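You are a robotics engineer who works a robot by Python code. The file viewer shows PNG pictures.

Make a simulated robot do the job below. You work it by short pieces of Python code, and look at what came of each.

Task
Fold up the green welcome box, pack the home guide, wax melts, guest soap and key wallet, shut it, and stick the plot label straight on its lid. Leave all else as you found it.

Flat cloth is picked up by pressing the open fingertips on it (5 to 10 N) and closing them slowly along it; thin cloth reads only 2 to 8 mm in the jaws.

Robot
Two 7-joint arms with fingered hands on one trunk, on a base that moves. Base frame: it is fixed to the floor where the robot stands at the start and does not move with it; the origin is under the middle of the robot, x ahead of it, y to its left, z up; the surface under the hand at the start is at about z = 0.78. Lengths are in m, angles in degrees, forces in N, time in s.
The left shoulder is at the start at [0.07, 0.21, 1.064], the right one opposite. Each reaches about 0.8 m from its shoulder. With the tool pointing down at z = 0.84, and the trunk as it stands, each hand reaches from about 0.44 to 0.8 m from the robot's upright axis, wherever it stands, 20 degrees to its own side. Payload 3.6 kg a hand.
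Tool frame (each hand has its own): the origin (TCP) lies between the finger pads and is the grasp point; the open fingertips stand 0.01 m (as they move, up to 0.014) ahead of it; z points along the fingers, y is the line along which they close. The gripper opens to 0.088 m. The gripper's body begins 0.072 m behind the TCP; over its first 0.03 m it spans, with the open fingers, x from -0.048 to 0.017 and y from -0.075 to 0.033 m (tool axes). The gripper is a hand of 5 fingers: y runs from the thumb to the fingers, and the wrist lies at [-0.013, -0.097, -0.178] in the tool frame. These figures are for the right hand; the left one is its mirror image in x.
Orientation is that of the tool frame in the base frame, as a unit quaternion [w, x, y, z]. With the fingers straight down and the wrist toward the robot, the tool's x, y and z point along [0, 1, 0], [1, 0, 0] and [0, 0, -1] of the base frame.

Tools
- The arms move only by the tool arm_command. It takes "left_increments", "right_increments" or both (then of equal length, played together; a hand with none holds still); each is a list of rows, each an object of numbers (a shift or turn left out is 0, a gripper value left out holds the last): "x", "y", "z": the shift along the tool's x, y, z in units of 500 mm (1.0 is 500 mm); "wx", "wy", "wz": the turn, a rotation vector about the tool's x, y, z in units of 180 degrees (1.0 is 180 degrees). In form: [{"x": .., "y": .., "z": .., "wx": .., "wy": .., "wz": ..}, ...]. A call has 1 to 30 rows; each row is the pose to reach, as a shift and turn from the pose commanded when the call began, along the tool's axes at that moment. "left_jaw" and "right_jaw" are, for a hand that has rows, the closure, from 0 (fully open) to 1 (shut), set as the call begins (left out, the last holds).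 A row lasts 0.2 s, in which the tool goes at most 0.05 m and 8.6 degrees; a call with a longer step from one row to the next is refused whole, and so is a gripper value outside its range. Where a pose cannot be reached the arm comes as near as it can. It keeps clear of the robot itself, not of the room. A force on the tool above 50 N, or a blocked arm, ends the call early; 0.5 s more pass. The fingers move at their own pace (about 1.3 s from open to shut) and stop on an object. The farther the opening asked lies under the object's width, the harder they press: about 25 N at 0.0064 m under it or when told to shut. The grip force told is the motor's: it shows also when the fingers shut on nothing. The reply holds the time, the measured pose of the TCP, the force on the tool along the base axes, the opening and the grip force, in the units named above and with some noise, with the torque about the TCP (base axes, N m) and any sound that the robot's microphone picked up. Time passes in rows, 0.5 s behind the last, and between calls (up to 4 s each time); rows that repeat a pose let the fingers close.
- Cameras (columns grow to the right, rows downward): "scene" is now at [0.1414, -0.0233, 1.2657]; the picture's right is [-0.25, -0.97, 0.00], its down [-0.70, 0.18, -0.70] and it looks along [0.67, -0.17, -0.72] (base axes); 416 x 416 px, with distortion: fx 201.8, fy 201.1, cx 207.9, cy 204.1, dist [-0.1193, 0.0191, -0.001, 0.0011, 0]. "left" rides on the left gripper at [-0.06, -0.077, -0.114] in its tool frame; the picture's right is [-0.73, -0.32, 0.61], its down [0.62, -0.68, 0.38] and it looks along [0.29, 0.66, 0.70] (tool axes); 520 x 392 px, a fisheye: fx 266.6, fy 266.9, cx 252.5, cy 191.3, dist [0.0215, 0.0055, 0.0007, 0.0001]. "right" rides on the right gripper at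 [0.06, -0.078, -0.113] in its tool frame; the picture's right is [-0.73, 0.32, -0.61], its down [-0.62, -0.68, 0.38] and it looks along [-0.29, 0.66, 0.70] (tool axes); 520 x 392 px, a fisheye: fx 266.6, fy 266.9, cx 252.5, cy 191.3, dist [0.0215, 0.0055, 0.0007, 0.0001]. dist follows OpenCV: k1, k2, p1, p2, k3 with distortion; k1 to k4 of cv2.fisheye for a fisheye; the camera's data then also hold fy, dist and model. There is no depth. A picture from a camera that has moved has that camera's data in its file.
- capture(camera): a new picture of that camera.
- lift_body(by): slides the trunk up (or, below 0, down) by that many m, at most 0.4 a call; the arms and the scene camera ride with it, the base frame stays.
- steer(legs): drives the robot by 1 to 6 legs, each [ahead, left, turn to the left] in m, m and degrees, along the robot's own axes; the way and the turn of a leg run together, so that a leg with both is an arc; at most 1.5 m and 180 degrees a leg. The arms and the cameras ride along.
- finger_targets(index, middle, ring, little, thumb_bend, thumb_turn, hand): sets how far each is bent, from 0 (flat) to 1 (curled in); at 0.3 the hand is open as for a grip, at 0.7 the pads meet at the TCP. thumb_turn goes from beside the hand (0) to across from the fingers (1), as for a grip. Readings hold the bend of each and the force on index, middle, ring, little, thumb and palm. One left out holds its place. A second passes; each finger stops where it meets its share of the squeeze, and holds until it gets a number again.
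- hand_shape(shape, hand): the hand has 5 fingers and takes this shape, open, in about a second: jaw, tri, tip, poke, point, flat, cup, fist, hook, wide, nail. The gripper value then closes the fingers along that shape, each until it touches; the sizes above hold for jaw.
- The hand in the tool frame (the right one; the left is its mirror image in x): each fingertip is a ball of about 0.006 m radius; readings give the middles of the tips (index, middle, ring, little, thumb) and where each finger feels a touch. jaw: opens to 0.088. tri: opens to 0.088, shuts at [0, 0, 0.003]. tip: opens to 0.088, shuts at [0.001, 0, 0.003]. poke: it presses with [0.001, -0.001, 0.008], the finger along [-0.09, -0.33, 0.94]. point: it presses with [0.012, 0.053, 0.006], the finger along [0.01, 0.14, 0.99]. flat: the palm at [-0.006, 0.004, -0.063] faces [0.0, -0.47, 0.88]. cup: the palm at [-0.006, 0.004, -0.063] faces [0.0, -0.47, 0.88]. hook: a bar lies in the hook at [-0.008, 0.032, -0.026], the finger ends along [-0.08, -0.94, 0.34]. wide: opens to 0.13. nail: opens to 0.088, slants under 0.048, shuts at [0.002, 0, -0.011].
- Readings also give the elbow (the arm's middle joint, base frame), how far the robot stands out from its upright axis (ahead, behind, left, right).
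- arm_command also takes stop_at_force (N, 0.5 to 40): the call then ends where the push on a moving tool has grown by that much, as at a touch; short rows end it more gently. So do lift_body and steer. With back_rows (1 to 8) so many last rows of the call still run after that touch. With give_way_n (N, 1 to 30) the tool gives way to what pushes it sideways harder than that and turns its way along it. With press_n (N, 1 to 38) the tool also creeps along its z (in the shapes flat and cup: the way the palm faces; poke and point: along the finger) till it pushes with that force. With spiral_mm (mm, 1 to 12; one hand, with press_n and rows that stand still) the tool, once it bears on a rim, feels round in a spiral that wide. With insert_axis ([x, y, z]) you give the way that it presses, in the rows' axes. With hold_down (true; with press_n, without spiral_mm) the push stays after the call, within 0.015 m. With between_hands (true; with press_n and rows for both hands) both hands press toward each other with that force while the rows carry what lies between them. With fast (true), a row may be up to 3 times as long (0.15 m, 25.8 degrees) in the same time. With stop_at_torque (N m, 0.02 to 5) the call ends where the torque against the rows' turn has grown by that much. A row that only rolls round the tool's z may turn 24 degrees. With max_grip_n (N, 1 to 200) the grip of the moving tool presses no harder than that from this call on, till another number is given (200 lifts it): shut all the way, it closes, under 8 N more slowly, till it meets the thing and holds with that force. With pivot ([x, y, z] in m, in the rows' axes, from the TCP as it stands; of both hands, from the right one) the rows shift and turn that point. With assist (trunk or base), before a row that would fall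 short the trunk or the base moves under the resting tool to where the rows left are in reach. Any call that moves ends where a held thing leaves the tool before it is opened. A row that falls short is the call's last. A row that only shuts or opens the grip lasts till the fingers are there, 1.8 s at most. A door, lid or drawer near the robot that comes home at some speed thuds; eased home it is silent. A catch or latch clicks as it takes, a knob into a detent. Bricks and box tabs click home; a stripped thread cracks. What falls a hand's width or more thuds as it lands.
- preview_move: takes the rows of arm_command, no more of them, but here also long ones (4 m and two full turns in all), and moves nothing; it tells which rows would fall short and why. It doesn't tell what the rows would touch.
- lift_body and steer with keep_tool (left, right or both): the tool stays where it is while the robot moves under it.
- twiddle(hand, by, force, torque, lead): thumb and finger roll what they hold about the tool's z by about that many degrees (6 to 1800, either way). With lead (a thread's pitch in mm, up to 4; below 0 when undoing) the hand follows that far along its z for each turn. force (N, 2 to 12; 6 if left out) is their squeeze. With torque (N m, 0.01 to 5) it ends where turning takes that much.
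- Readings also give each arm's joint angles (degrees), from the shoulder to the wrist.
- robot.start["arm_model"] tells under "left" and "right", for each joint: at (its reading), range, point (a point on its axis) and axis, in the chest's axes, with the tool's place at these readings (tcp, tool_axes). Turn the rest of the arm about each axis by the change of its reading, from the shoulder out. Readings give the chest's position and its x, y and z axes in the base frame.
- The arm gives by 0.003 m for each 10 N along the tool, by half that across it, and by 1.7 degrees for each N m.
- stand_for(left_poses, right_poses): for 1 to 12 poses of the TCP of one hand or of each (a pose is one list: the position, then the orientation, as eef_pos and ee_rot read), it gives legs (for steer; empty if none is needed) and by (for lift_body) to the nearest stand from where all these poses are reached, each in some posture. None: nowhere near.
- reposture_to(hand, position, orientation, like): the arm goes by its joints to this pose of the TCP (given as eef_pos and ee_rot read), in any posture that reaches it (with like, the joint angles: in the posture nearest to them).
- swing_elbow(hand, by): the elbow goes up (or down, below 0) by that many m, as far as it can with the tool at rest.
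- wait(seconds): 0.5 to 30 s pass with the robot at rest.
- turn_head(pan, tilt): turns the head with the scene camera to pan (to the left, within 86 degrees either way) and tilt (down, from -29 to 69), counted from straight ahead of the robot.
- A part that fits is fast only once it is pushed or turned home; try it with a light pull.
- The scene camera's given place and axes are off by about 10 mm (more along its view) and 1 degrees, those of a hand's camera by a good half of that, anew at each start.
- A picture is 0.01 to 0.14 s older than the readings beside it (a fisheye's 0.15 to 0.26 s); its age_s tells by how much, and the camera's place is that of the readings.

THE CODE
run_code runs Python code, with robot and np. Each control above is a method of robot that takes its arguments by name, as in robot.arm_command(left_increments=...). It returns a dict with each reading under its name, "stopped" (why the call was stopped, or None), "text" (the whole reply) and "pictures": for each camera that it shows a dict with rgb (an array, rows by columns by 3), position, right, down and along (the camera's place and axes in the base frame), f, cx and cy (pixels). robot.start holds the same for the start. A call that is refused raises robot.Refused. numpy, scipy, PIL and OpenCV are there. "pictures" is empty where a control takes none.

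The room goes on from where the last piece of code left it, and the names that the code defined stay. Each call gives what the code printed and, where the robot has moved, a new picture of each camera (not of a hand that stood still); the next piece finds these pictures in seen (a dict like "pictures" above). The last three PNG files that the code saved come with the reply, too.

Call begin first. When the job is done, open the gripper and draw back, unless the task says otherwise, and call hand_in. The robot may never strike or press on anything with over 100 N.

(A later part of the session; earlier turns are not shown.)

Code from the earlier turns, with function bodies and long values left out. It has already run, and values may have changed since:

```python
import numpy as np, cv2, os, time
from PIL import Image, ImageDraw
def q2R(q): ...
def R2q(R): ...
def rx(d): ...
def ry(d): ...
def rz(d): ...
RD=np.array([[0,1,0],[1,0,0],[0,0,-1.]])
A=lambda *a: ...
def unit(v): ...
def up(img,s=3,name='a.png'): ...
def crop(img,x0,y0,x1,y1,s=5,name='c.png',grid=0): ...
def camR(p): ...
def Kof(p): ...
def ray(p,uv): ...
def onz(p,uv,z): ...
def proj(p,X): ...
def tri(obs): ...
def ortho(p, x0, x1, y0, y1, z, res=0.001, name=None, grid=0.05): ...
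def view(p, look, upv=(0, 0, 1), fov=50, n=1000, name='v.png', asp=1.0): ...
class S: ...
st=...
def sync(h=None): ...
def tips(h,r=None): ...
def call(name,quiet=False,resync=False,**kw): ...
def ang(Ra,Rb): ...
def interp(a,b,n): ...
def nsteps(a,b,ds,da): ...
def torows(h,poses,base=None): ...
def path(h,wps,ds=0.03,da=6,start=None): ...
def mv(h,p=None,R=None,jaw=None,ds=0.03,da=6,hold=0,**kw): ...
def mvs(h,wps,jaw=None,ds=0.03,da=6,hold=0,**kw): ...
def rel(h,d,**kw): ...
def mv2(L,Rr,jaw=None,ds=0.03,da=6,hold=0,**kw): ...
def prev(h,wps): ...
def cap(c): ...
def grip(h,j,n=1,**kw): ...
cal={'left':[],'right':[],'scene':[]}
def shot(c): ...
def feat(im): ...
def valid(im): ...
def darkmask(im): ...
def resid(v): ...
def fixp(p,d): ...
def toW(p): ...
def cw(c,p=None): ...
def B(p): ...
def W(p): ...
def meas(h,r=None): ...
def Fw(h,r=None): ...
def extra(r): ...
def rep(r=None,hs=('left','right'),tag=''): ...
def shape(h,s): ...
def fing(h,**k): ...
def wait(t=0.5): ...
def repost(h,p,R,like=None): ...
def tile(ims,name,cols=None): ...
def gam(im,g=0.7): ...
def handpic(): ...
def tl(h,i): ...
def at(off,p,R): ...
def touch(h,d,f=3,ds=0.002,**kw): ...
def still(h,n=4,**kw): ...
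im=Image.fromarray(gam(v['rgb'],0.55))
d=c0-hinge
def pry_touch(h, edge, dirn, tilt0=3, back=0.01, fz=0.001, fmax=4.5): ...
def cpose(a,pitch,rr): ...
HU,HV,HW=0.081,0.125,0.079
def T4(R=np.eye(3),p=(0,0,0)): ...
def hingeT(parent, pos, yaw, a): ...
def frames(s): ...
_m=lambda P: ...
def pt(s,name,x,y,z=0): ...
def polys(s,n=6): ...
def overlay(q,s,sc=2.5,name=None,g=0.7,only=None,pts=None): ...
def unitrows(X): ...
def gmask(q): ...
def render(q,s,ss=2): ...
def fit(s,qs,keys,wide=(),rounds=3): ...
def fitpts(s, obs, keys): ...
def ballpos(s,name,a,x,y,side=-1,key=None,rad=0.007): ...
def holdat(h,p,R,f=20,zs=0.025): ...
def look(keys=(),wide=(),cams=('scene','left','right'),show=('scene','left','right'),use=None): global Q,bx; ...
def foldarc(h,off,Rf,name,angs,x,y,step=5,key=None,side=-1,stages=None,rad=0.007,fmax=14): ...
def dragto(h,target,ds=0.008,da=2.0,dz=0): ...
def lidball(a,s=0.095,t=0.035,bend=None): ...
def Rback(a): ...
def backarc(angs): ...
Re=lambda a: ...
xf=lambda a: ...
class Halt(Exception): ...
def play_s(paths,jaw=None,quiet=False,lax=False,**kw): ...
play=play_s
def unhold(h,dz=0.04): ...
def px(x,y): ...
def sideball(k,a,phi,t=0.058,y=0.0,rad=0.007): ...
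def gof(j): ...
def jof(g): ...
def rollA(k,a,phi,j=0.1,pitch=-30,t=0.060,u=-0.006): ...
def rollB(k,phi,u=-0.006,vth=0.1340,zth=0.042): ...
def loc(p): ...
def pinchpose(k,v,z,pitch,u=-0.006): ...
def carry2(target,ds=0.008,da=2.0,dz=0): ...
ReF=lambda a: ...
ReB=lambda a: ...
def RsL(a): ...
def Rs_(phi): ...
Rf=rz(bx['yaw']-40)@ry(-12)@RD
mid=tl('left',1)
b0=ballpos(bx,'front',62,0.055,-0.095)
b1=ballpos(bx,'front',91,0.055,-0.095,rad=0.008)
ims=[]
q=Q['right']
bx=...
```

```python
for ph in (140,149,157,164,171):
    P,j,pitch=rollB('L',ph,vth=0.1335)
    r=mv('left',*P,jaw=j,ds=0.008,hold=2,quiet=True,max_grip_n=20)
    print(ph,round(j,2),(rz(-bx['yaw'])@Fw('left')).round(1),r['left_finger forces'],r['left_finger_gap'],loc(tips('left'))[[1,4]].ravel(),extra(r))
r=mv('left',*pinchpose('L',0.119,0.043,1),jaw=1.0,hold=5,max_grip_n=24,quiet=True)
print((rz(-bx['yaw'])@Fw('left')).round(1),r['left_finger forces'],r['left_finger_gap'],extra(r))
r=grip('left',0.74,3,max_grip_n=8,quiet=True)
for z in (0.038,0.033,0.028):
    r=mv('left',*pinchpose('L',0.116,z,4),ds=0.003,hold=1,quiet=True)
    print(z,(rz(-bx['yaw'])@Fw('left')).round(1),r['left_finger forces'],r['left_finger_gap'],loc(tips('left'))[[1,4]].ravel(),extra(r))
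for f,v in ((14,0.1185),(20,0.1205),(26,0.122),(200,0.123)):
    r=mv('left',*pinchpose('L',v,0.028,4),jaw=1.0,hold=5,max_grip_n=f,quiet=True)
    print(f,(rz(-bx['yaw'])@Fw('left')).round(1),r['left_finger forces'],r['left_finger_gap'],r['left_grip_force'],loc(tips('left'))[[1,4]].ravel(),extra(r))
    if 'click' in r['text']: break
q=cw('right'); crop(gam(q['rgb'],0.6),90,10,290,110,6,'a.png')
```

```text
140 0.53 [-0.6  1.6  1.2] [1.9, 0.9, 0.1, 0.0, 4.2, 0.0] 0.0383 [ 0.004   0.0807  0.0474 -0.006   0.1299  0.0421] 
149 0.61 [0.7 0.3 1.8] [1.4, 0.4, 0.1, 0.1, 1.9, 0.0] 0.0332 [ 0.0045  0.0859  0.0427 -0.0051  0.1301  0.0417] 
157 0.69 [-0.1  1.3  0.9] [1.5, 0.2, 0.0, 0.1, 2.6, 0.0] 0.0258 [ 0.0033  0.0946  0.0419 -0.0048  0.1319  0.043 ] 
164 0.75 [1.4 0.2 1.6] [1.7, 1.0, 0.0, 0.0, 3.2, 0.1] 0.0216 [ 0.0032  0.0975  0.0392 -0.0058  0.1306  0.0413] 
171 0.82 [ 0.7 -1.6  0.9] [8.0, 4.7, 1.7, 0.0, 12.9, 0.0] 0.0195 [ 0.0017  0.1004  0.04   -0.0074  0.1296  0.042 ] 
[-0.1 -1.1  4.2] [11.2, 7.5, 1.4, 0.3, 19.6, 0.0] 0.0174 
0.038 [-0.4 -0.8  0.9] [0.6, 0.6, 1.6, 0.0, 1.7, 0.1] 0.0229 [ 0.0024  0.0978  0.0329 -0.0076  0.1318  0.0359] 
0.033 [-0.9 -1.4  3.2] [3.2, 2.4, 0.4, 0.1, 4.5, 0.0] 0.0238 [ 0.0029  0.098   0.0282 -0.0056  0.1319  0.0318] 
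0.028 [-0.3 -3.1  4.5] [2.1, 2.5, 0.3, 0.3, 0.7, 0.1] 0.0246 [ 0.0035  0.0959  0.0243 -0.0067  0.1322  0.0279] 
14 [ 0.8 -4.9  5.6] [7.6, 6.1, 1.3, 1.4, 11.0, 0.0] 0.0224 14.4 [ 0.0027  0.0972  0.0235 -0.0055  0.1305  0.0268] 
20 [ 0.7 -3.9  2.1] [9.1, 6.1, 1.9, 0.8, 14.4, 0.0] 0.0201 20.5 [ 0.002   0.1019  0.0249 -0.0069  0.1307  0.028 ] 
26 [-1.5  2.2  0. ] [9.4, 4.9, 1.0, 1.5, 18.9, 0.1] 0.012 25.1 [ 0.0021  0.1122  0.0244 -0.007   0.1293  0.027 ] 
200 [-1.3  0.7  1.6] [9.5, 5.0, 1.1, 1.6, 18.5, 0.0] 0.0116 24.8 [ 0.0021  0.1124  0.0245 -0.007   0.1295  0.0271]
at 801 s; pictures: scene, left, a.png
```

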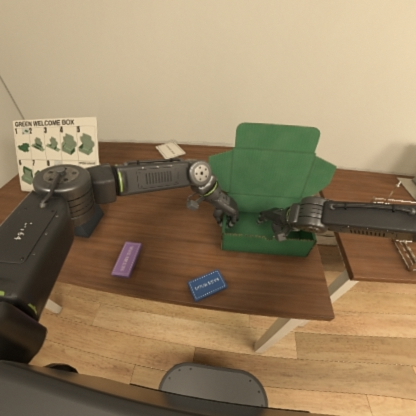

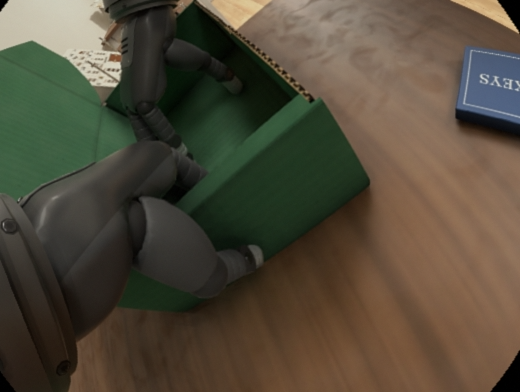

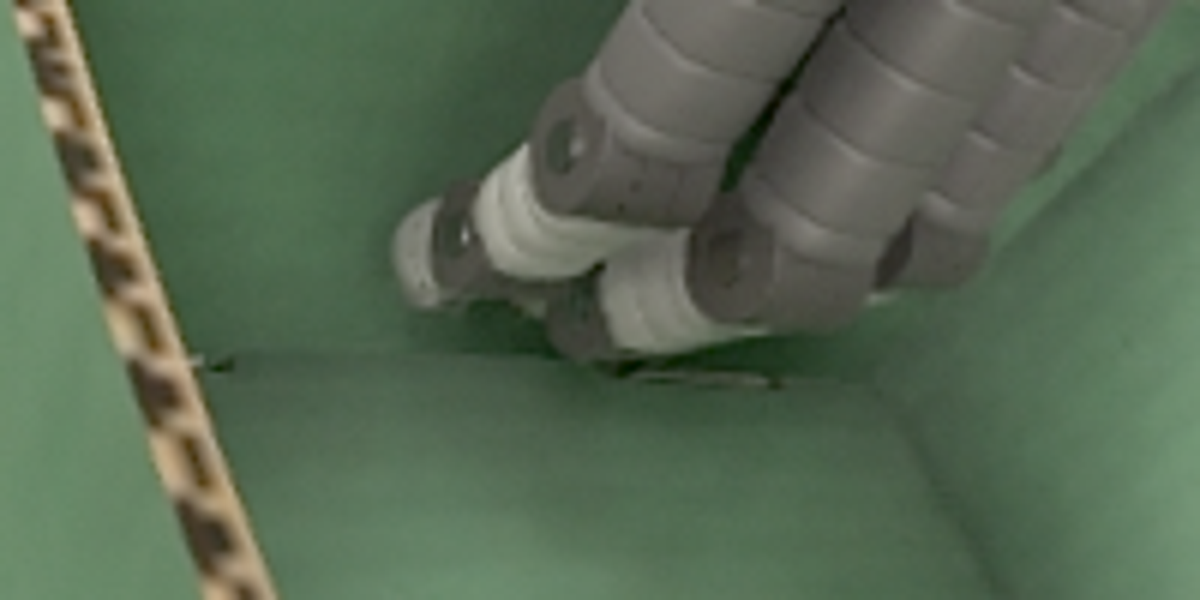

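```python
r=grip('left',0.68,4,quiet=True); print(r['left_finger forces'],r['left_finger_gap'],extra(r))
r=wait(1)
q=cw('right'); crop(gam(q['rgb'],0.6),90,10,290,110,6,'a.png')
```

```text
[0.1, 0.0, 0.0, 0.0, 0.0, 0.0] 0.0271 heard: click, click
at 804 s; pictures: scene, left, a.png
```

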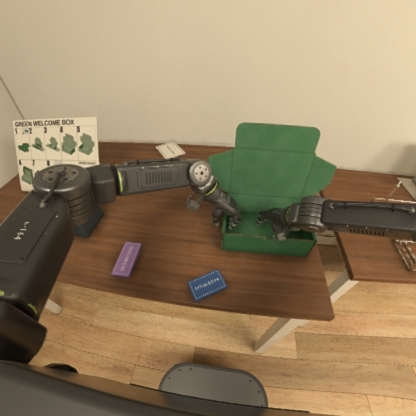

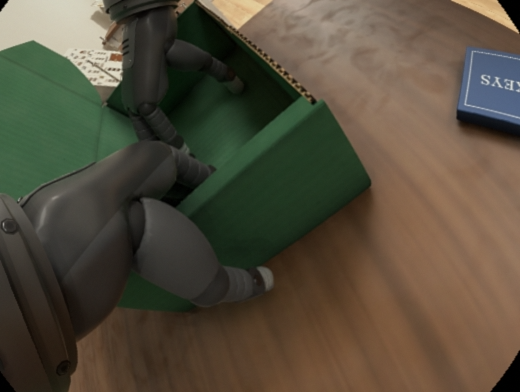

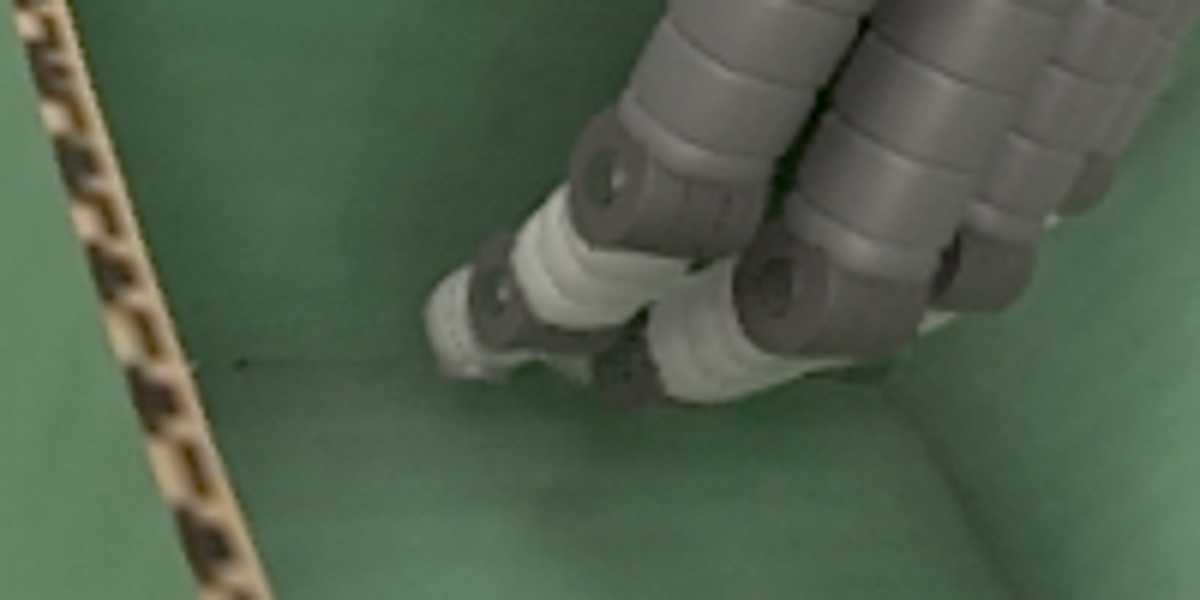

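```python
bx.update(sL=90,iL=180,eFL=90,eBL=90,v=-0.068)
r=mv('left',*pinchpose('L',0.1225,0.052,0),ds=0.01,quiet=True)
unhold('right',0.10)
look(['u','v','yaw','back','lid'],show=())
P=pinchpose('R',0.1225,0.052,0)
r=mv('right',P[0]+A(0,0,0.06),P[1],jaw=0.55,quiet=True)
r=mv('right',*P,ds=0.015,quiet=True)
r=mv('left',*pinchpose('L',0.1225,0.052,0),quiet=True)
r=play({h:[st.cmd[h]]*7 for h in ('left','right')},jaw={'left':1.0,'right':1.0},max_grip_n=10)
carry2((-0.075,0.11,0),dz=0.002,ds=0.012)
r=play({h:[st.cmd[h]]*3 for h in ('left','right')},jaw={'left':0.6,'right':0.6},quiet=True)
r=mv2((st.cmd['left'][0]+A(0,0,0.06),None),(st.cmd['right'][0]+A(0,0,0.06),None),ds=0.02,quiet=True)
r=mv2(([-0.16,0.33,0.20],rz(-30)@RD),([-0.16,-0.12,0.20],rz(30)@RD),hold=2)
look(['u','v','yaw','back','lid'],show=('scene',))
```

```text
!! off right [-0.0023  0.     -0.008 ] 0.4
 R [-0.0998 -0.0824  0.1031] F [-0.  -0.1  0.4] gap 0.0789 ff [0.0, 0.0, 0.0, 0.0, 0.1, 0.0]
fit 34055 {'u': -0.089, 'v': -0.0655, 'yaw': 0.4, 'back': 87.0, 'lid': -1.8}
 L [-0.0963  0.0554  0.051 ] F [-0.1 -2.3 -0.4] gap 0.0045 ff [4.4, 2.4, 2.2, 2.5, 9.0, 0.0]
 R [-0.0946 -0.1864  0.0506] F [-0.6  2.4  0.5] gap 0.0052 ff [4.9, 2.6, 0.8, 3.4, 8.9, 0.1]
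 L [-0.0812  0.232   0.0545] F [ 0.2 -1.7 -0.8] gap 0.0052 ff [3.8, 1.7, 2.7, 2.9, 9.4, 0.0]
 R [-0.0816 -0.012   0.0531] F [ 0.4  1.6 -1.1] gap 0.0049 ff [4.8, 2.3, 1.6, 2.5, 9.2, 0.1]
 L [-0.1605  0.3291  0.2013] F [-0.2 -0.2 -0.4] gap 0.0342 ff [0.1, 0.1, 0.1, 0.0, 0.0, 0.0]
 R [-0.1605 -0.1185  0.2001] F [-0.3  0.5 -0.3] gap 0.0343 ff [0.1, 0.1, 0.0, 0.0, 0.0, 0.1]
fit 6046 {'u': -0.0725, 'v': 0.111, 'yaw': 1.0, 'back': 87.0, 'lid': -1.8}
at 827 s; pictures: scene, right, left, o_scene.png
```

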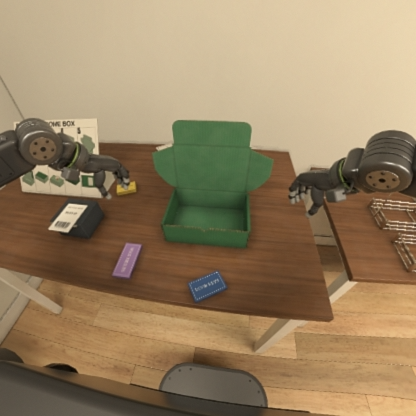

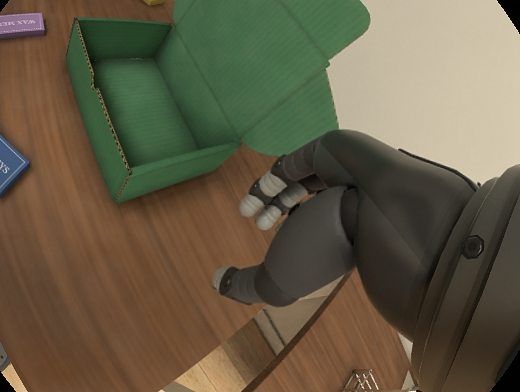

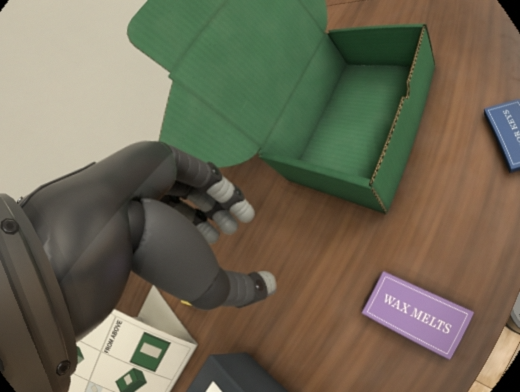

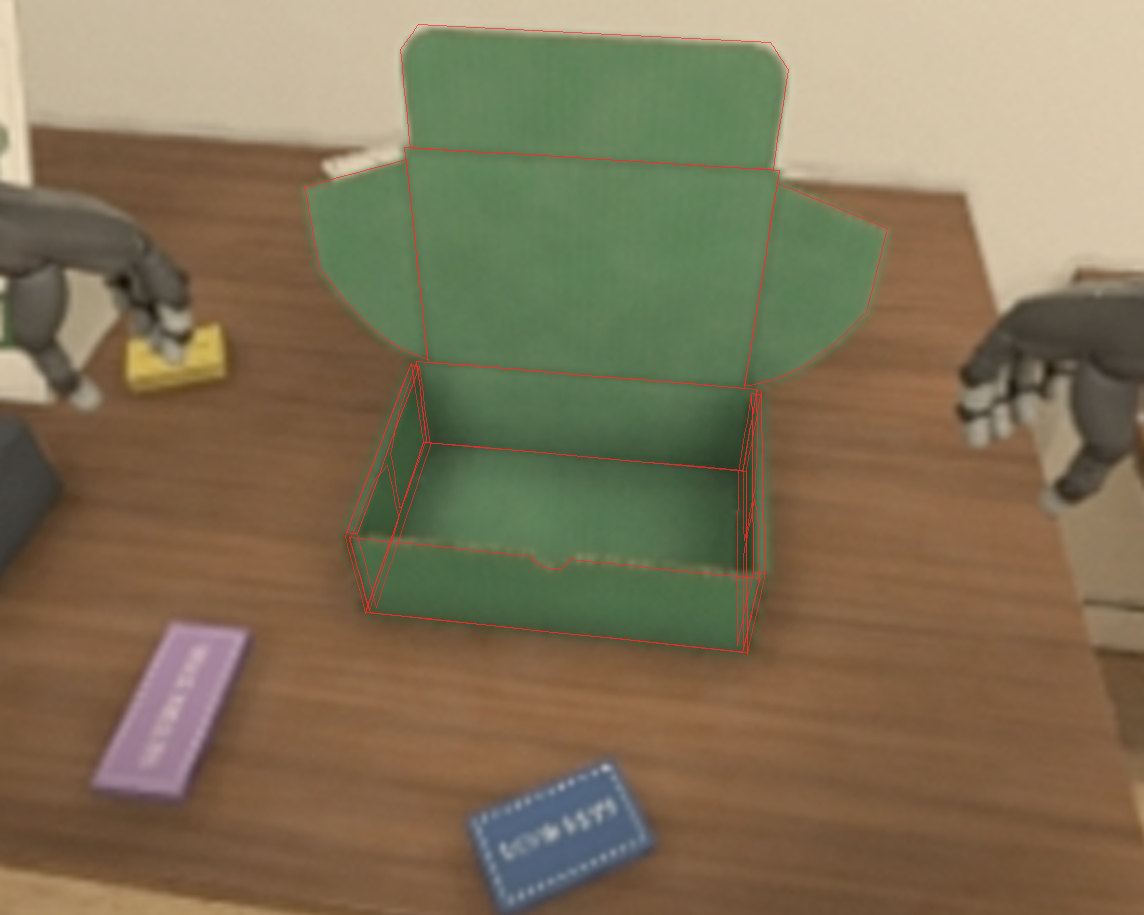

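```python
Rv=rz(-105)@ry(-10)@RD
print(prev('left',[([-0.30,0.36,0.16],Rv)]))
r=mv('left',[-0.30,0.36,0.16],Rv,hold=3)
q=cw('left'); print(q['position'],W(st.r['chest position']))
v=view(q,[-0.55,0.03,-0.1],fov=80,n=1100,name=None)
im=Image.fromarray(gam(v['rgb'],0.6)); d=ImageDraw.Draw(im)
ax=W([*st.r['robot x, y, heading'][:2],0])
for du in (0,0.1,0.2):
    c=proj(v,[[ax[0]+du,ax[1],z] for z in (-0.5,0.3)]); d.line([tuple(x) for x in c],fill=(255,0,0))
    for z in np.arange(-0.5,0.31,0.1):
        c=proj(v,[[ax[0]+du,ax[1],z]])[0]; d.text(tuple(c),'%.1f,%.1f'%(du,z),fill=(255,255,0))
im.save('a.png')
```

```text
left hand would fall short: row 1 (row 1: joint 6 at its end (1 is at the shoulder); short by 0.015 m and 8.0 degrees; another posture of the arm reaches the last pose; with assist the robot looks for a place from which the rows are in reach)
   !! off left [ 0.0135 -0.0035  0.0043] 7.7
 L [-0.2865  0.3565  0.1643] F [0.4 0.3 0. ] gap 0.0342 ff [0.1, 0.1, 0.0, 0.1, 0.0, 0.0]
   >> left hand out of reach, approached as far as the arm can: row 12 (row 12: joint 6 at its end (1 is at the shoulder); short by 0.004 m and 2.0 degrees)
Traceback (most recent call last):
  File "code84", line 4, in <module>
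    r=mv('left',[-0.30,0.36,0.16],Rv,hold=3)
Halt: move did not go as planned
at 830 s; pictures: scene, left
```

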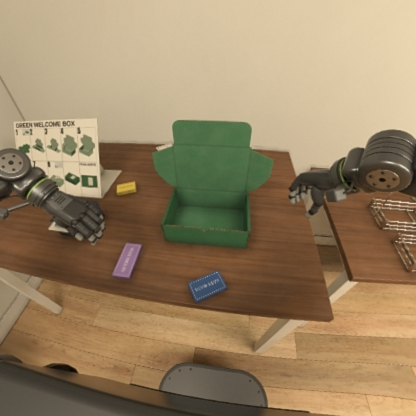

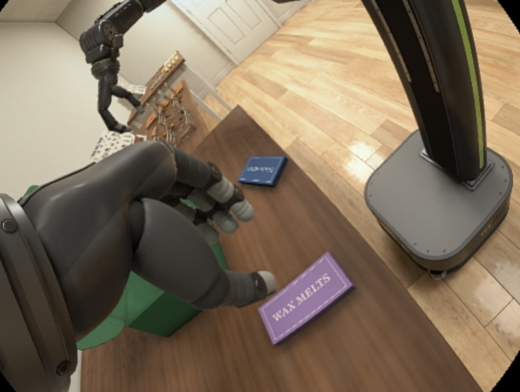

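```python
q=cw('left'); print(q['position'],W(st.r['chest position']))
v=view(q,[-0.55,0.03,-0.15],fov=80,n=1100,name=None)
im=Image.fromarray(gam(v['rgb'],0.6)); d=ImageDraw.Draw(im)
ax=W([*st.r['robot x, y, heading'][:2],0])
for du in (0,0.1,0.2):
    c=proj(v,[[ax[0]+du,ax[1],z] for z in (-0.5,0.2)]); d.line([tuple(x) for x in c],fill=(255,0,0))
    for z in np.arange(-0.5,0.21,0.1):
        c=proj(v,[[ax[0]+du,ax[1],z]])[0]; d.text(tuple(c),'%.1f,%.1f'%(du,z),fill=(255,255,0))
im.save('a.png')
```

```text
[-0.3383  0.4604  0.2677] [-0.6428  0.0384  0.3209]
at 830 s; pictures: a.png
```

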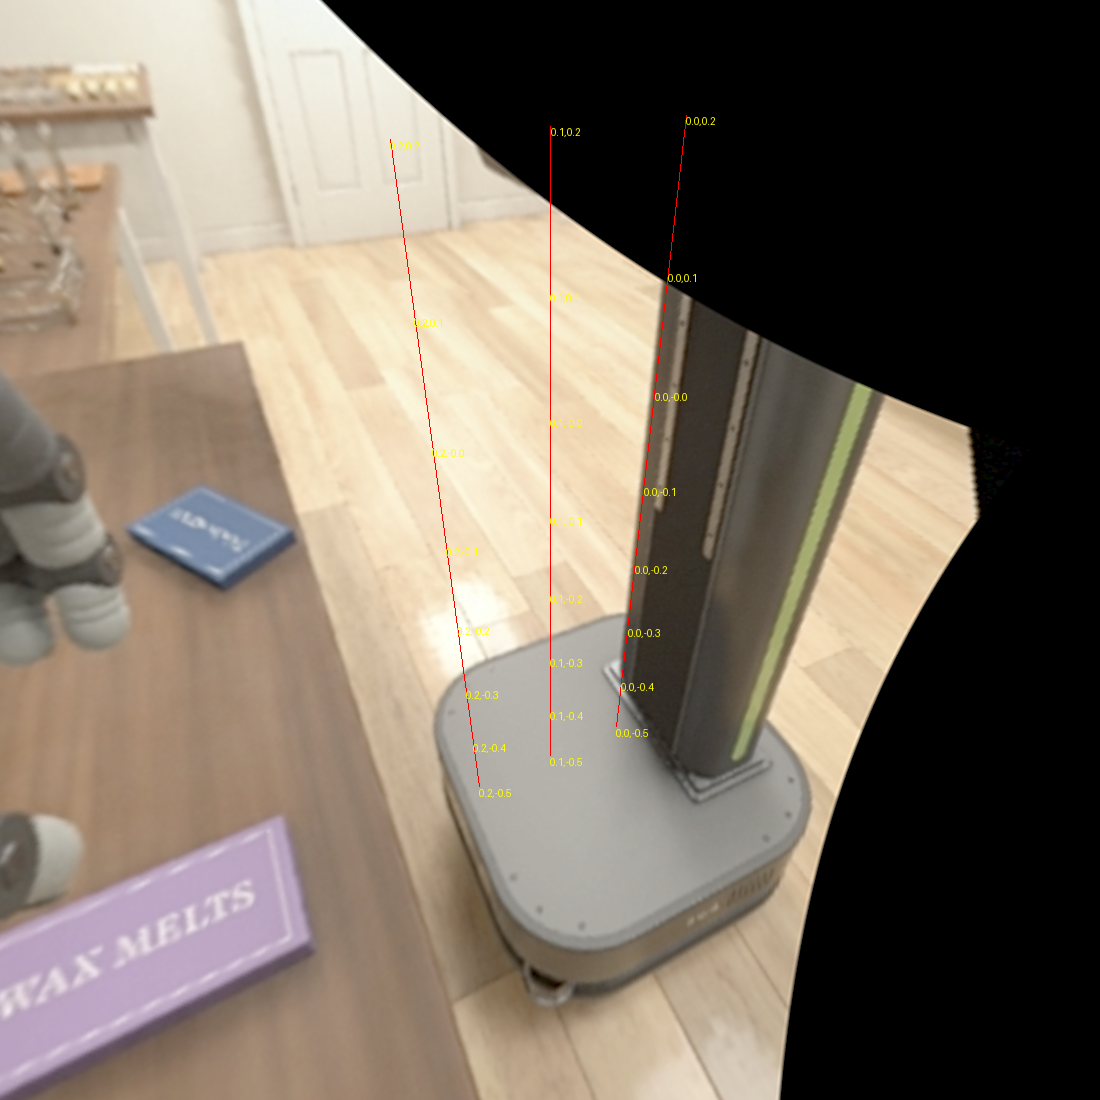

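```python
def rob():
    x,y,hd=st.r['robot x, y, heading']; return W([x,y,0])[:2],hd-5.4
def goto(u,v,hd,legs=None):
    c,h0=rob(); d=rz(-h0)[:2,:2]@(A(u,v)-c)
    L=[[float(d[0]),float(d[1]),0.0]]
    if abs(hd-h0)>0.5: L=([[0,0,float(hd-h0)]]+[[*map(float,rz(-hd)[:2,:2]@(A(u,v)-c)),0.0]]) if legs=='turnfirst' else L+[[0,0,float(hd-h0)]]
    r=call('steer',legs=L,resync=True); print('robot',rob()); return r
c,h0=rob(); print(c,h0)
Lp=([c[0]+0.42,c[1]+0.27,0.36],rz(-15)@ry(-15)@RD); Rp=([c[0]+0.24,c[1]-0.46,0.25],rz(-25)@RD)
print(prev('left',[Lp]),prev('right',[Rp]))
r=mv2(Lp,Rp)
print(W(st.r['left_elbow']),W(st.r['right_elbow']))
goto(-0.62,0.25,-20)
call('turn_head',pan=25,tilt=40)
```

```text
[-0.6465  0.0378] -0.10000000000000053
every row is in reach right hand would fall short: row 1 (row 1: joint 4, 6 at its end (1 is at the shoulder); short by 0.198 m and 28.0 degrees; another posture of the arm reaches the last pose; with assist the robot looks for a place from which the rows are in reach)
   !! off left [-0.03    0.024  -0.0984] 41.3
   !! off right [ 0.1291  0.1589 -0.0253] 28.7
 L [-0.2565  0.3318  0.2616] F [0.7 0.5 0.1] gap 0.0342 ff [0.0, 0.1, 0.0, 0.1, 0.1, 0.0]
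 R [-0.2774 -0.2632  0.2247] F [-0.   0.8  0.1] gap 0.0343 ff [0.0, 0.0, 0.1, 0.1, 0.0, 0.0]
   >> right hand out of reach, approached as far as the arm can: row 7 (row 7: joint 4, 6 at its end (1 is at the shoulder); short by 0.008 m and 1.0 degrees)
Traceback (most recent call last):
  File "code86", line 12, in <module>
    r=mv2(Lp,Rp)
Halt: move did not go as planned
at 832 s; pictures: scene, right, left
```

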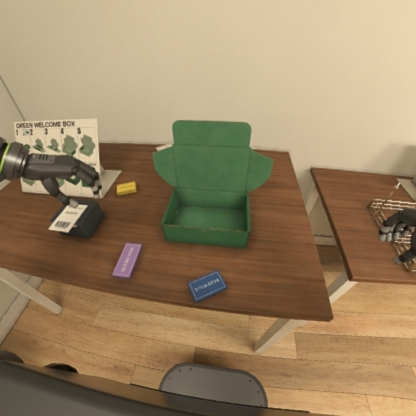

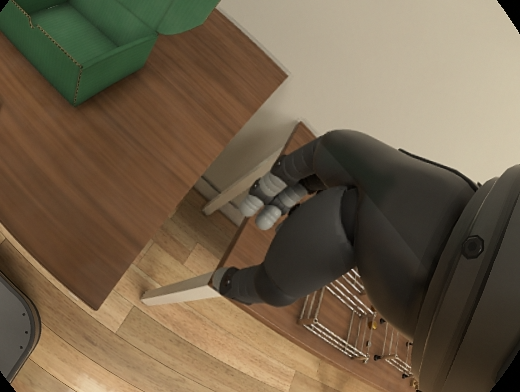

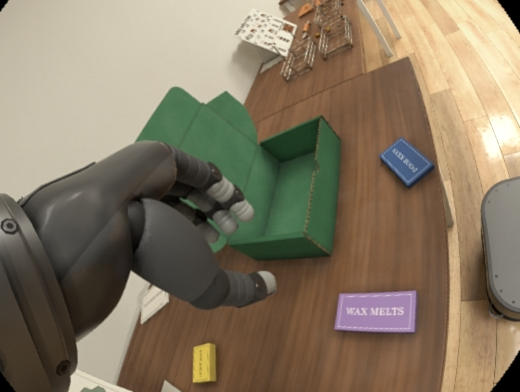

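```python
r=mv('left',*Lp)
print(W(st.r['left_elbow']),W(st.r['right_elbow']))
goto(-0.62,0.25,-20)
call('turn_head',pan=25,tilt=40); wait(0.5)
qs=cw('scene'); ortho(qs,-0.36,0.50,-0.1,0.75,0.0,0.001,'a.png');
```

```text
L [-0.2284  0.3071  0.3605] F [-0.4  0.5  0.5] gap 0.0342 ff [0.0, 0.1, 0.0, 0.0, 0.1, 0.0]
[-0.5196  0.55    0.3578] [-0.5735 -0.4798  0.3154]
robot (array([-0.6205,  0.2522]), -20.0)
at 839 s; pictures: scene, right, left, a.png
```

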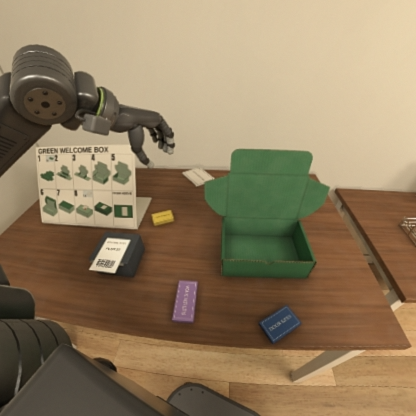

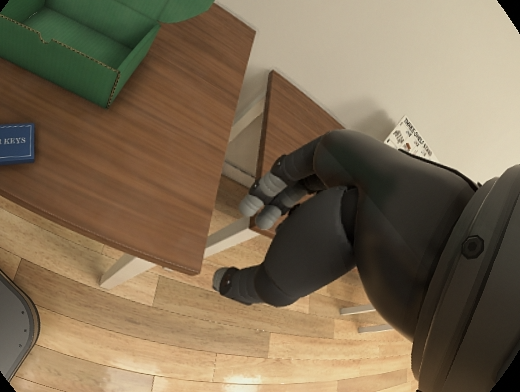

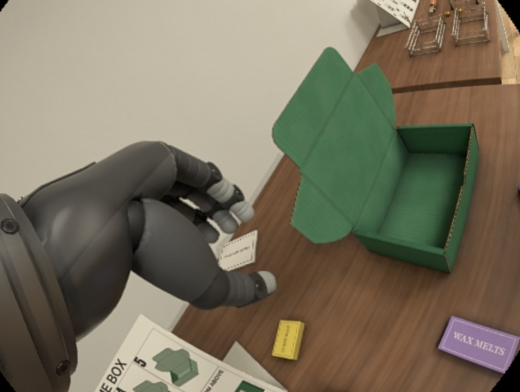

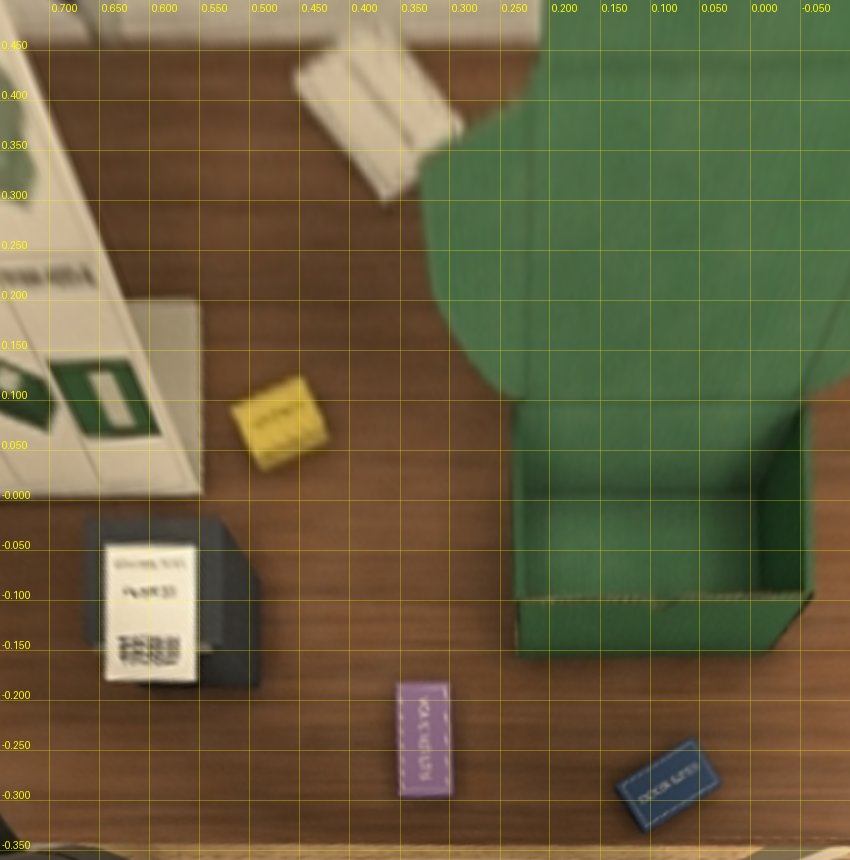

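```python
goto(-0.43,0.25,-20)
print(meas('left')[0],W(st.r['left_elbow']),meas('right')[0],W(st.r['chest position']))
Rg=rz(10)@RD
print(prev('left',[([0.20,0.44,0.25],Rg),([0.27,0.45,0.13],Rg)]))
```

```text
robot (array([-0.4302,  0.2516]), -19.9)
[0.0557 0.3601 0.3616] [-0.1357  0.6865  0.3596] [-0.1872 -0.1592  0.223 ] [-0.4275  0.2488  0.3207]
every row is in reach
at 841 s; pictures: scene, right, left
```

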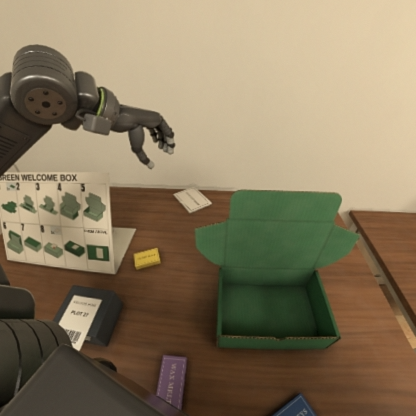

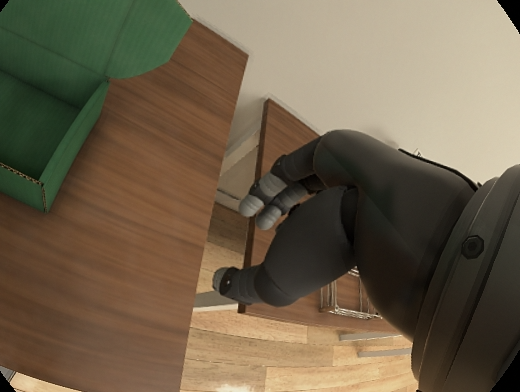

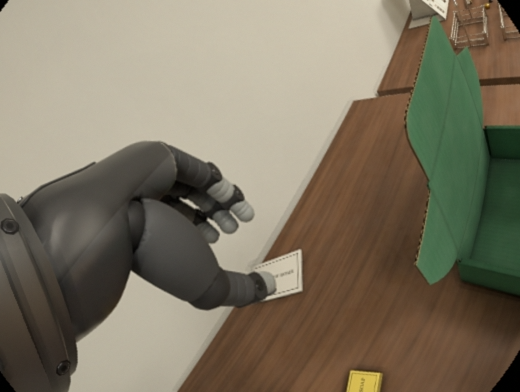

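```python
def segd(P,a,b):
    t=np.clip((P-a)@(b-a)/((b-a)@(b-a)),0,1); return np.linalg.norm(P-(a+t[:,None]*(b-a)),axis=1).min()
SHEET=np.array([[0.005+0.13*t,v,0.265*t] for t in np.linspace(0,1,12) for v in np.linspace(0.545,0.95,15)])
def clear(h='left'):
    p,R=meas(h); sg=1 if h=='left' else -1
    wr=p+R@A(sg*0.013,-0.097,-0.178); el=W(st.r[h+'_elbow']); cam=p+R@A(-sg*0.06,-0.077,-0.114)
    Bp=np.vstack(list(polys(bx).values()))
    print('elbow',el,'wrist',wr,'fore-sheet %.3f fore-box %.3f cam-box %.3f'%(segd(SHEET,el,wr),segd(Bp,el,wr),np.linalg.norm(Bp-cam,axis=1).min()))
gp=[]
for P in ([0.16,0.41,0.32],[0.24,0.43,0.25],[0.29,0.45,0.18]):
    r=mv('left',P,rz(0)@RD,ds=0.02,hold=2,jaw=0.0,quiet=True); clear(); gp.append(cw('left'))
r=mv('left',[0.33,0.47,0.12],rz(-10)@RD,ds=0.02,hold=2,quiet=True); clear(); gp.append(cw('left'))
ortho(gp[-1],0.27,0.50,0.25,0.48,0.005,0.00025,'a.png',grid=0.025)
ortho(gp[-3],0.27,0.50,0.25,0.48,0.005,0.00025,'b.png',grid=0.025);
```

```text
elbow [-0.1119  0.649   0.4266] wrist [0.0597 0.4224 0.497 ] fore-sheet 0.251 fore-box 0.284 cam-box 0.192
elbow [-0.0849  0.632   0.4114] wrist [0.1428 0.4421 0.4272] fore-sheet 0.175 fore-box 0.280 cam-box 0.209
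elbow [-0.0591  0.6141  0.3874] wrist [0.1918 0.4624 0.358 ] fore-sheet 0.110 fore-box 0.279 cam-box 0.230
elbow [-0.0405  0.5937  0.3543] wrist [0.235  0.4991 0.2989] fore-sheet 0.055 fore-box 0.286 cam-box 0.258
at 847 s; pictures: scene, left, a.png, b.png
```

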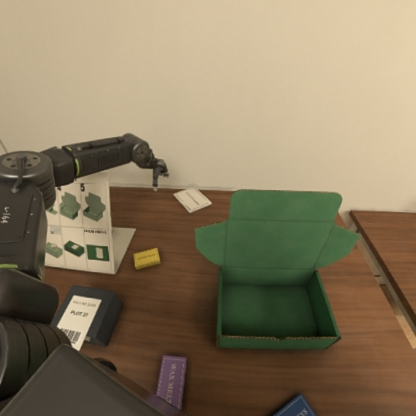

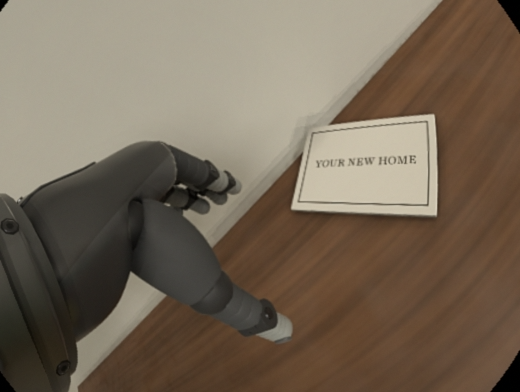

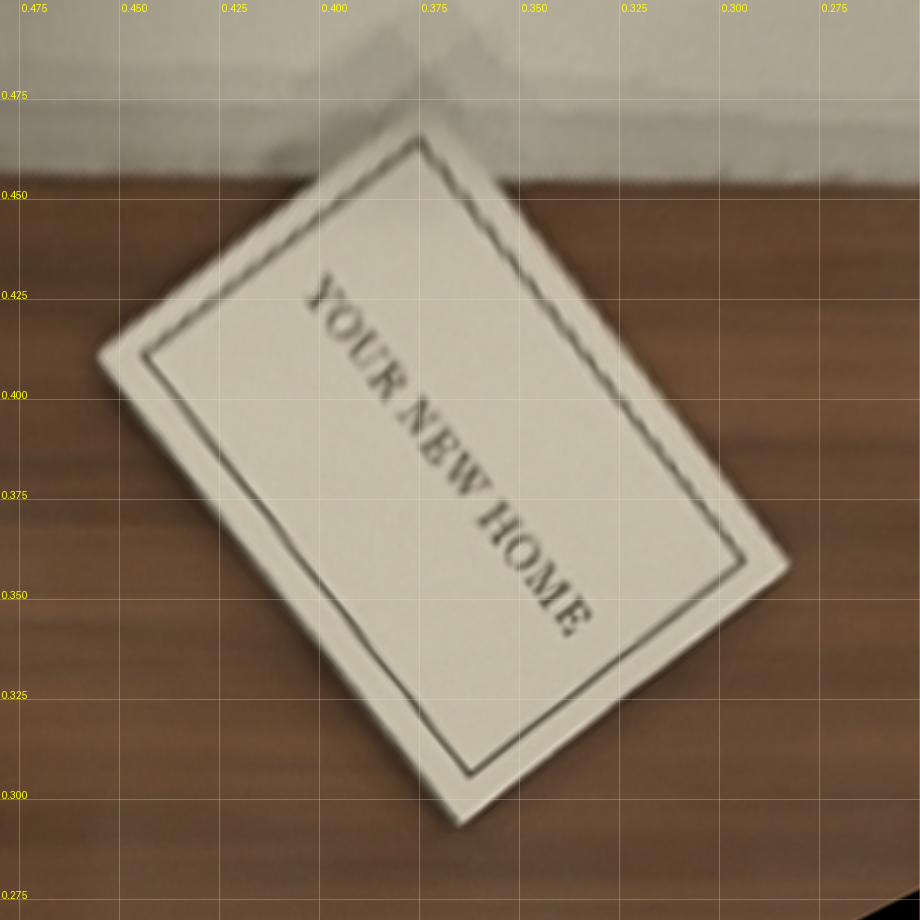

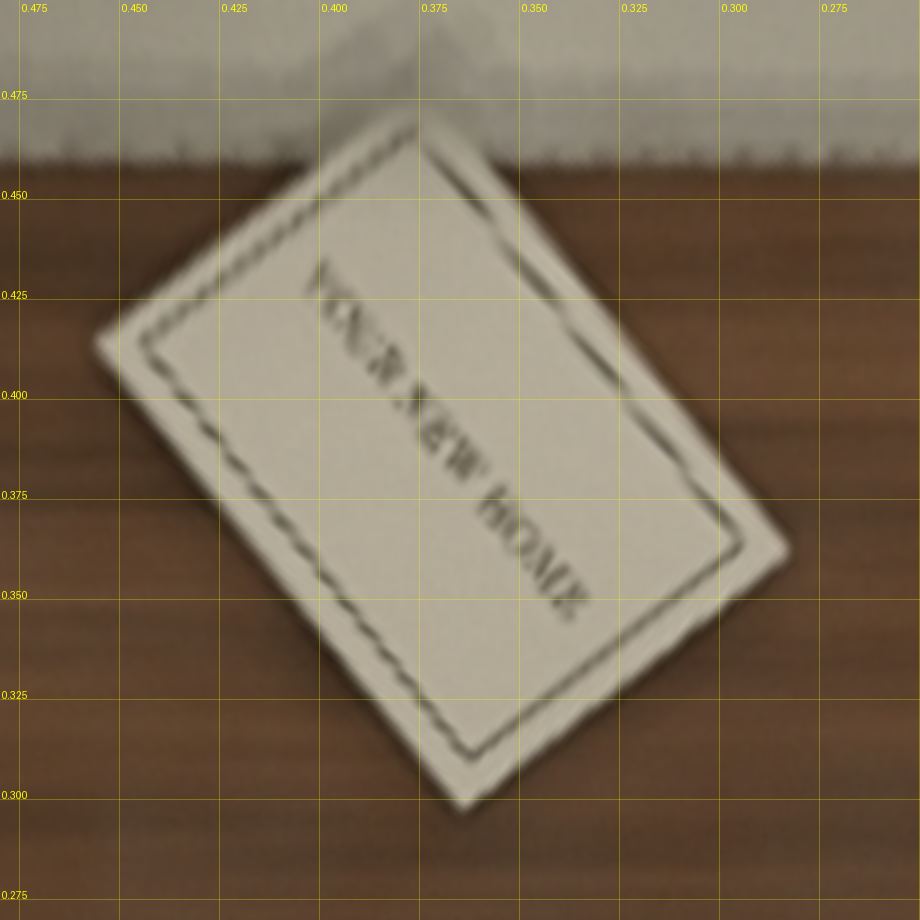

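```python
r=mv('left',[0.30,0.45,0.15],RD,ds=0.02,quiet=True)
goto(-0.42,0.18,-20); clear()
shape('left','flat'); wait(1.0)
T=np.array(st.r['left_fingertips']); print(T)
fm=(T[0]+T[1])/2
Rg=rz(0)@RD
r=mv('left',*at(fm,[0.385,0.369,0.07],Rg),ds=0.02,hold=2,quiet=True); clear()
q=cw('left'); ortho(q,0.27,0.50,0.25,0.48,0.005,0.0004,'a.png',grid=0.025)
r=mv('left',*at(fm,[0.385,0.369,0.025],Rg),ds=0.01,hold=1,quiet=True); clear()
touch('left',[0,0,-0.02],2); print(tips('left'))
r=rel('left',[0,0,-0.003],hold=3); print(tips('left'))
```

```text
robot (array([-0.42  ,  0.1796]), -20.0)
elbow [-0.0411  0.5364  0.3716] wrist [0.212  0.3928 0.3281] fore-sheet 0.126 fore-box 0.225 cam-box 0.221
[[-0.0099  0.0807 -0.0216]
 [ 0.0092  0.0888 -0.016 ]
 [ 0.0266  0.0807 -0.0167]
 [ 0.046   0.0638 -0.0311]
 [-0.0338  0.0477 -0.0385]]
elbow [-0.0284  0.5287  0.3351] wrist [0.2016 0.3828 0.2292] fore-sheet 0.103 fore-box 0.181 cam-box 0.205
elbow [-0.0245  0.5195  0.3182] wrist [0.2042 0.3811 0.1837] fore-sheet 0.100 fore-box 0.171 cam-box 0.212
 L [ 0.3015  0.3686 -0.0078] F [-0.6 -0.1  0.8] gap 0.0 ff [0.1, 0.7, 0.8, 0.0, 0.1, 0.0]
   >> stopped in row 9 (left hand): the force on the tool changed by as much as was asked; the commanded pose now lies on the row's line, as far along as the tool got
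[[0.3821 0.3588 0.0141]
 [0.3914 0.3773 0.0097]
 [0.3805 0.3953 0.0099]
 [0.3646 0.4143 0.023 ]
 [0.3491 0.3348 0.0309]]
 L [ 0.3009  0.3685 -0.0089] F [-0.4  0.3  3.9] gap 0.0 ff [0.1, 0.5, 2.9, 0.0, 0.1, 0.1]
[[0.3814 0.3587 0.0135]
 [0.3909 0.3779 0.0113]
 [0.3803 0.3952 0.0085]
 [0.3639 0.4141 0.0223]
 [0.3482 0.3347 0.03  ]]
at 859 s; pictures: scene, right, left, a.png
```

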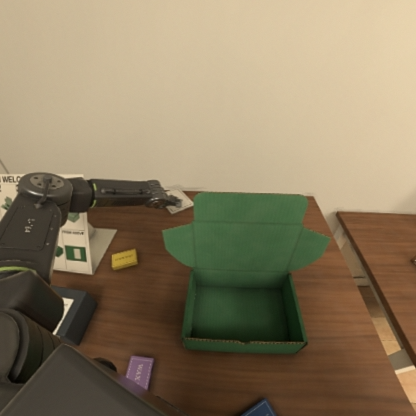

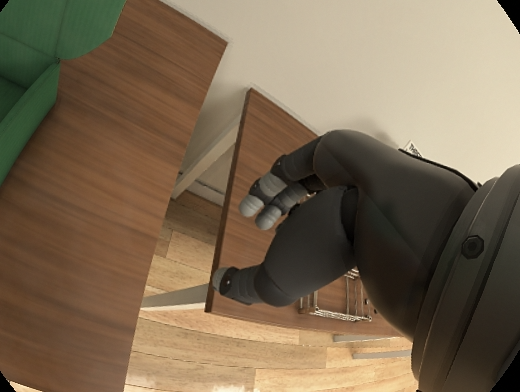

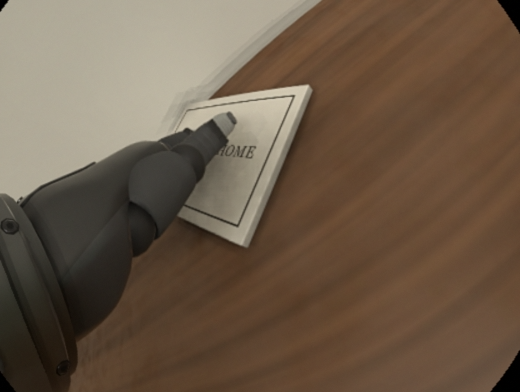

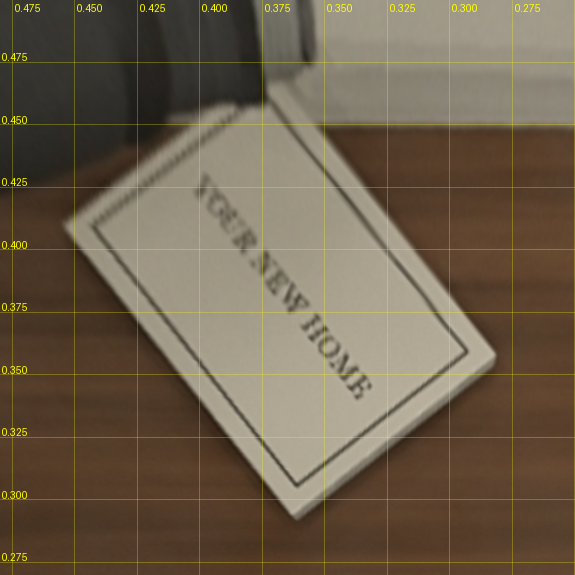

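```python
r=rel('left',[-0.05,0,0],ds=0.005,hold=2); clear()
q=cw('left'); ortho(q,0.2,0.50,0.22,0.50,0.004,0.0004,'a.png',grid=0.025); print(tips('left'))
```

```text
L [ 0.2525  0.3685 -0.0086] F [0.6 0.6 3. ] gap 0.0 ff [0.1, 3.6, 0.1, 0.1, 0.0, 0.1]
elbow [-0.0469  0.5494  0.3089] wrist [0.153  0.3811 0.168 ] fore-sheet 0.101 fore-box 0.152 cam-box 0.164
[[0.3329 0.3586 0.0141]
 [0.3412 0.3775 0.0092]
 [0.3333 0.3957 0.0108]
 [0.3153 0.4141 0.0229]
 [0.2997 0.3346 0.0305]]
at 862 s; pictures: scene, left, a.png
```

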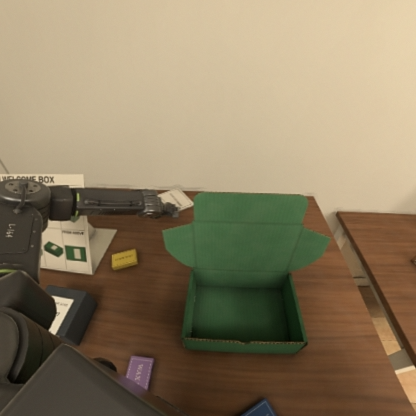

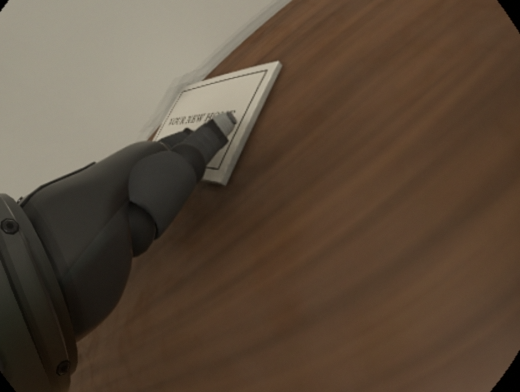

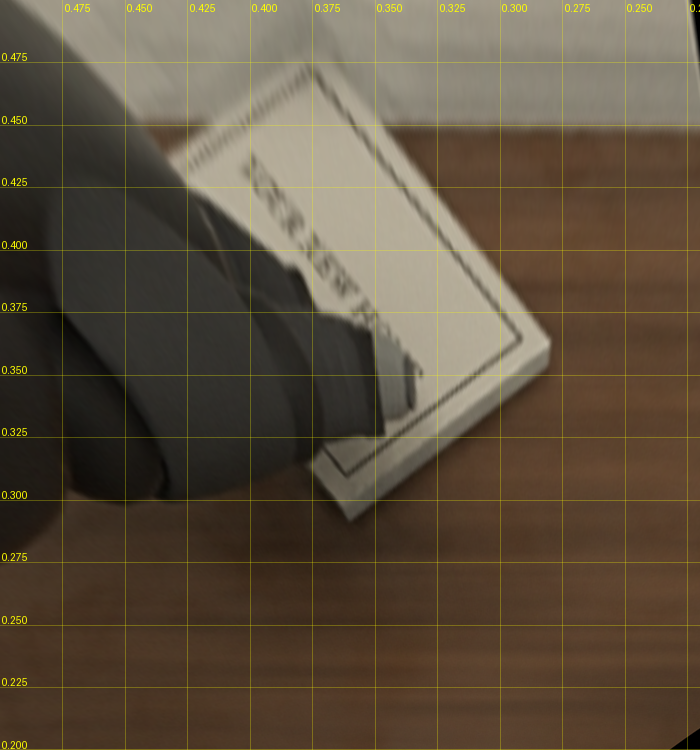

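```python
import inspect
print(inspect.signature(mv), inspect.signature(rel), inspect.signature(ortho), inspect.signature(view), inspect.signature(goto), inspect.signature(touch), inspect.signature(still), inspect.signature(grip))
r=rel('left',A(0,0,0.08))
print(meas('left'))
print(tips('left'))
print(rob())
```

```text
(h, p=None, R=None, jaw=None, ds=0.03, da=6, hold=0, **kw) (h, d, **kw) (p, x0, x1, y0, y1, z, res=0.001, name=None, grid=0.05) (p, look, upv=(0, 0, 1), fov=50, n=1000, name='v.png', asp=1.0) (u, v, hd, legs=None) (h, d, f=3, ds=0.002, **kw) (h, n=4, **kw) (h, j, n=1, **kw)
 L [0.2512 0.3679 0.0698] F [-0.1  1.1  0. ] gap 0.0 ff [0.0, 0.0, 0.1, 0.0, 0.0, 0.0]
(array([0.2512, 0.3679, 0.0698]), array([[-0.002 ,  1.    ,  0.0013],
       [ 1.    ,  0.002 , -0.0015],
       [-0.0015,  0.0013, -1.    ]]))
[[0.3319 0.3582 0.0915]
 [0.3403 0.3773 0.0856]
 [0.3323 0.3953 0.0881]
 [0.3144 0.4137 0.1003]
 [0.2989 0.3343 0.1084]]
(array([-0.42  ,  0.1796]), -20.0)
at 863 s; pictures: scene, left
```

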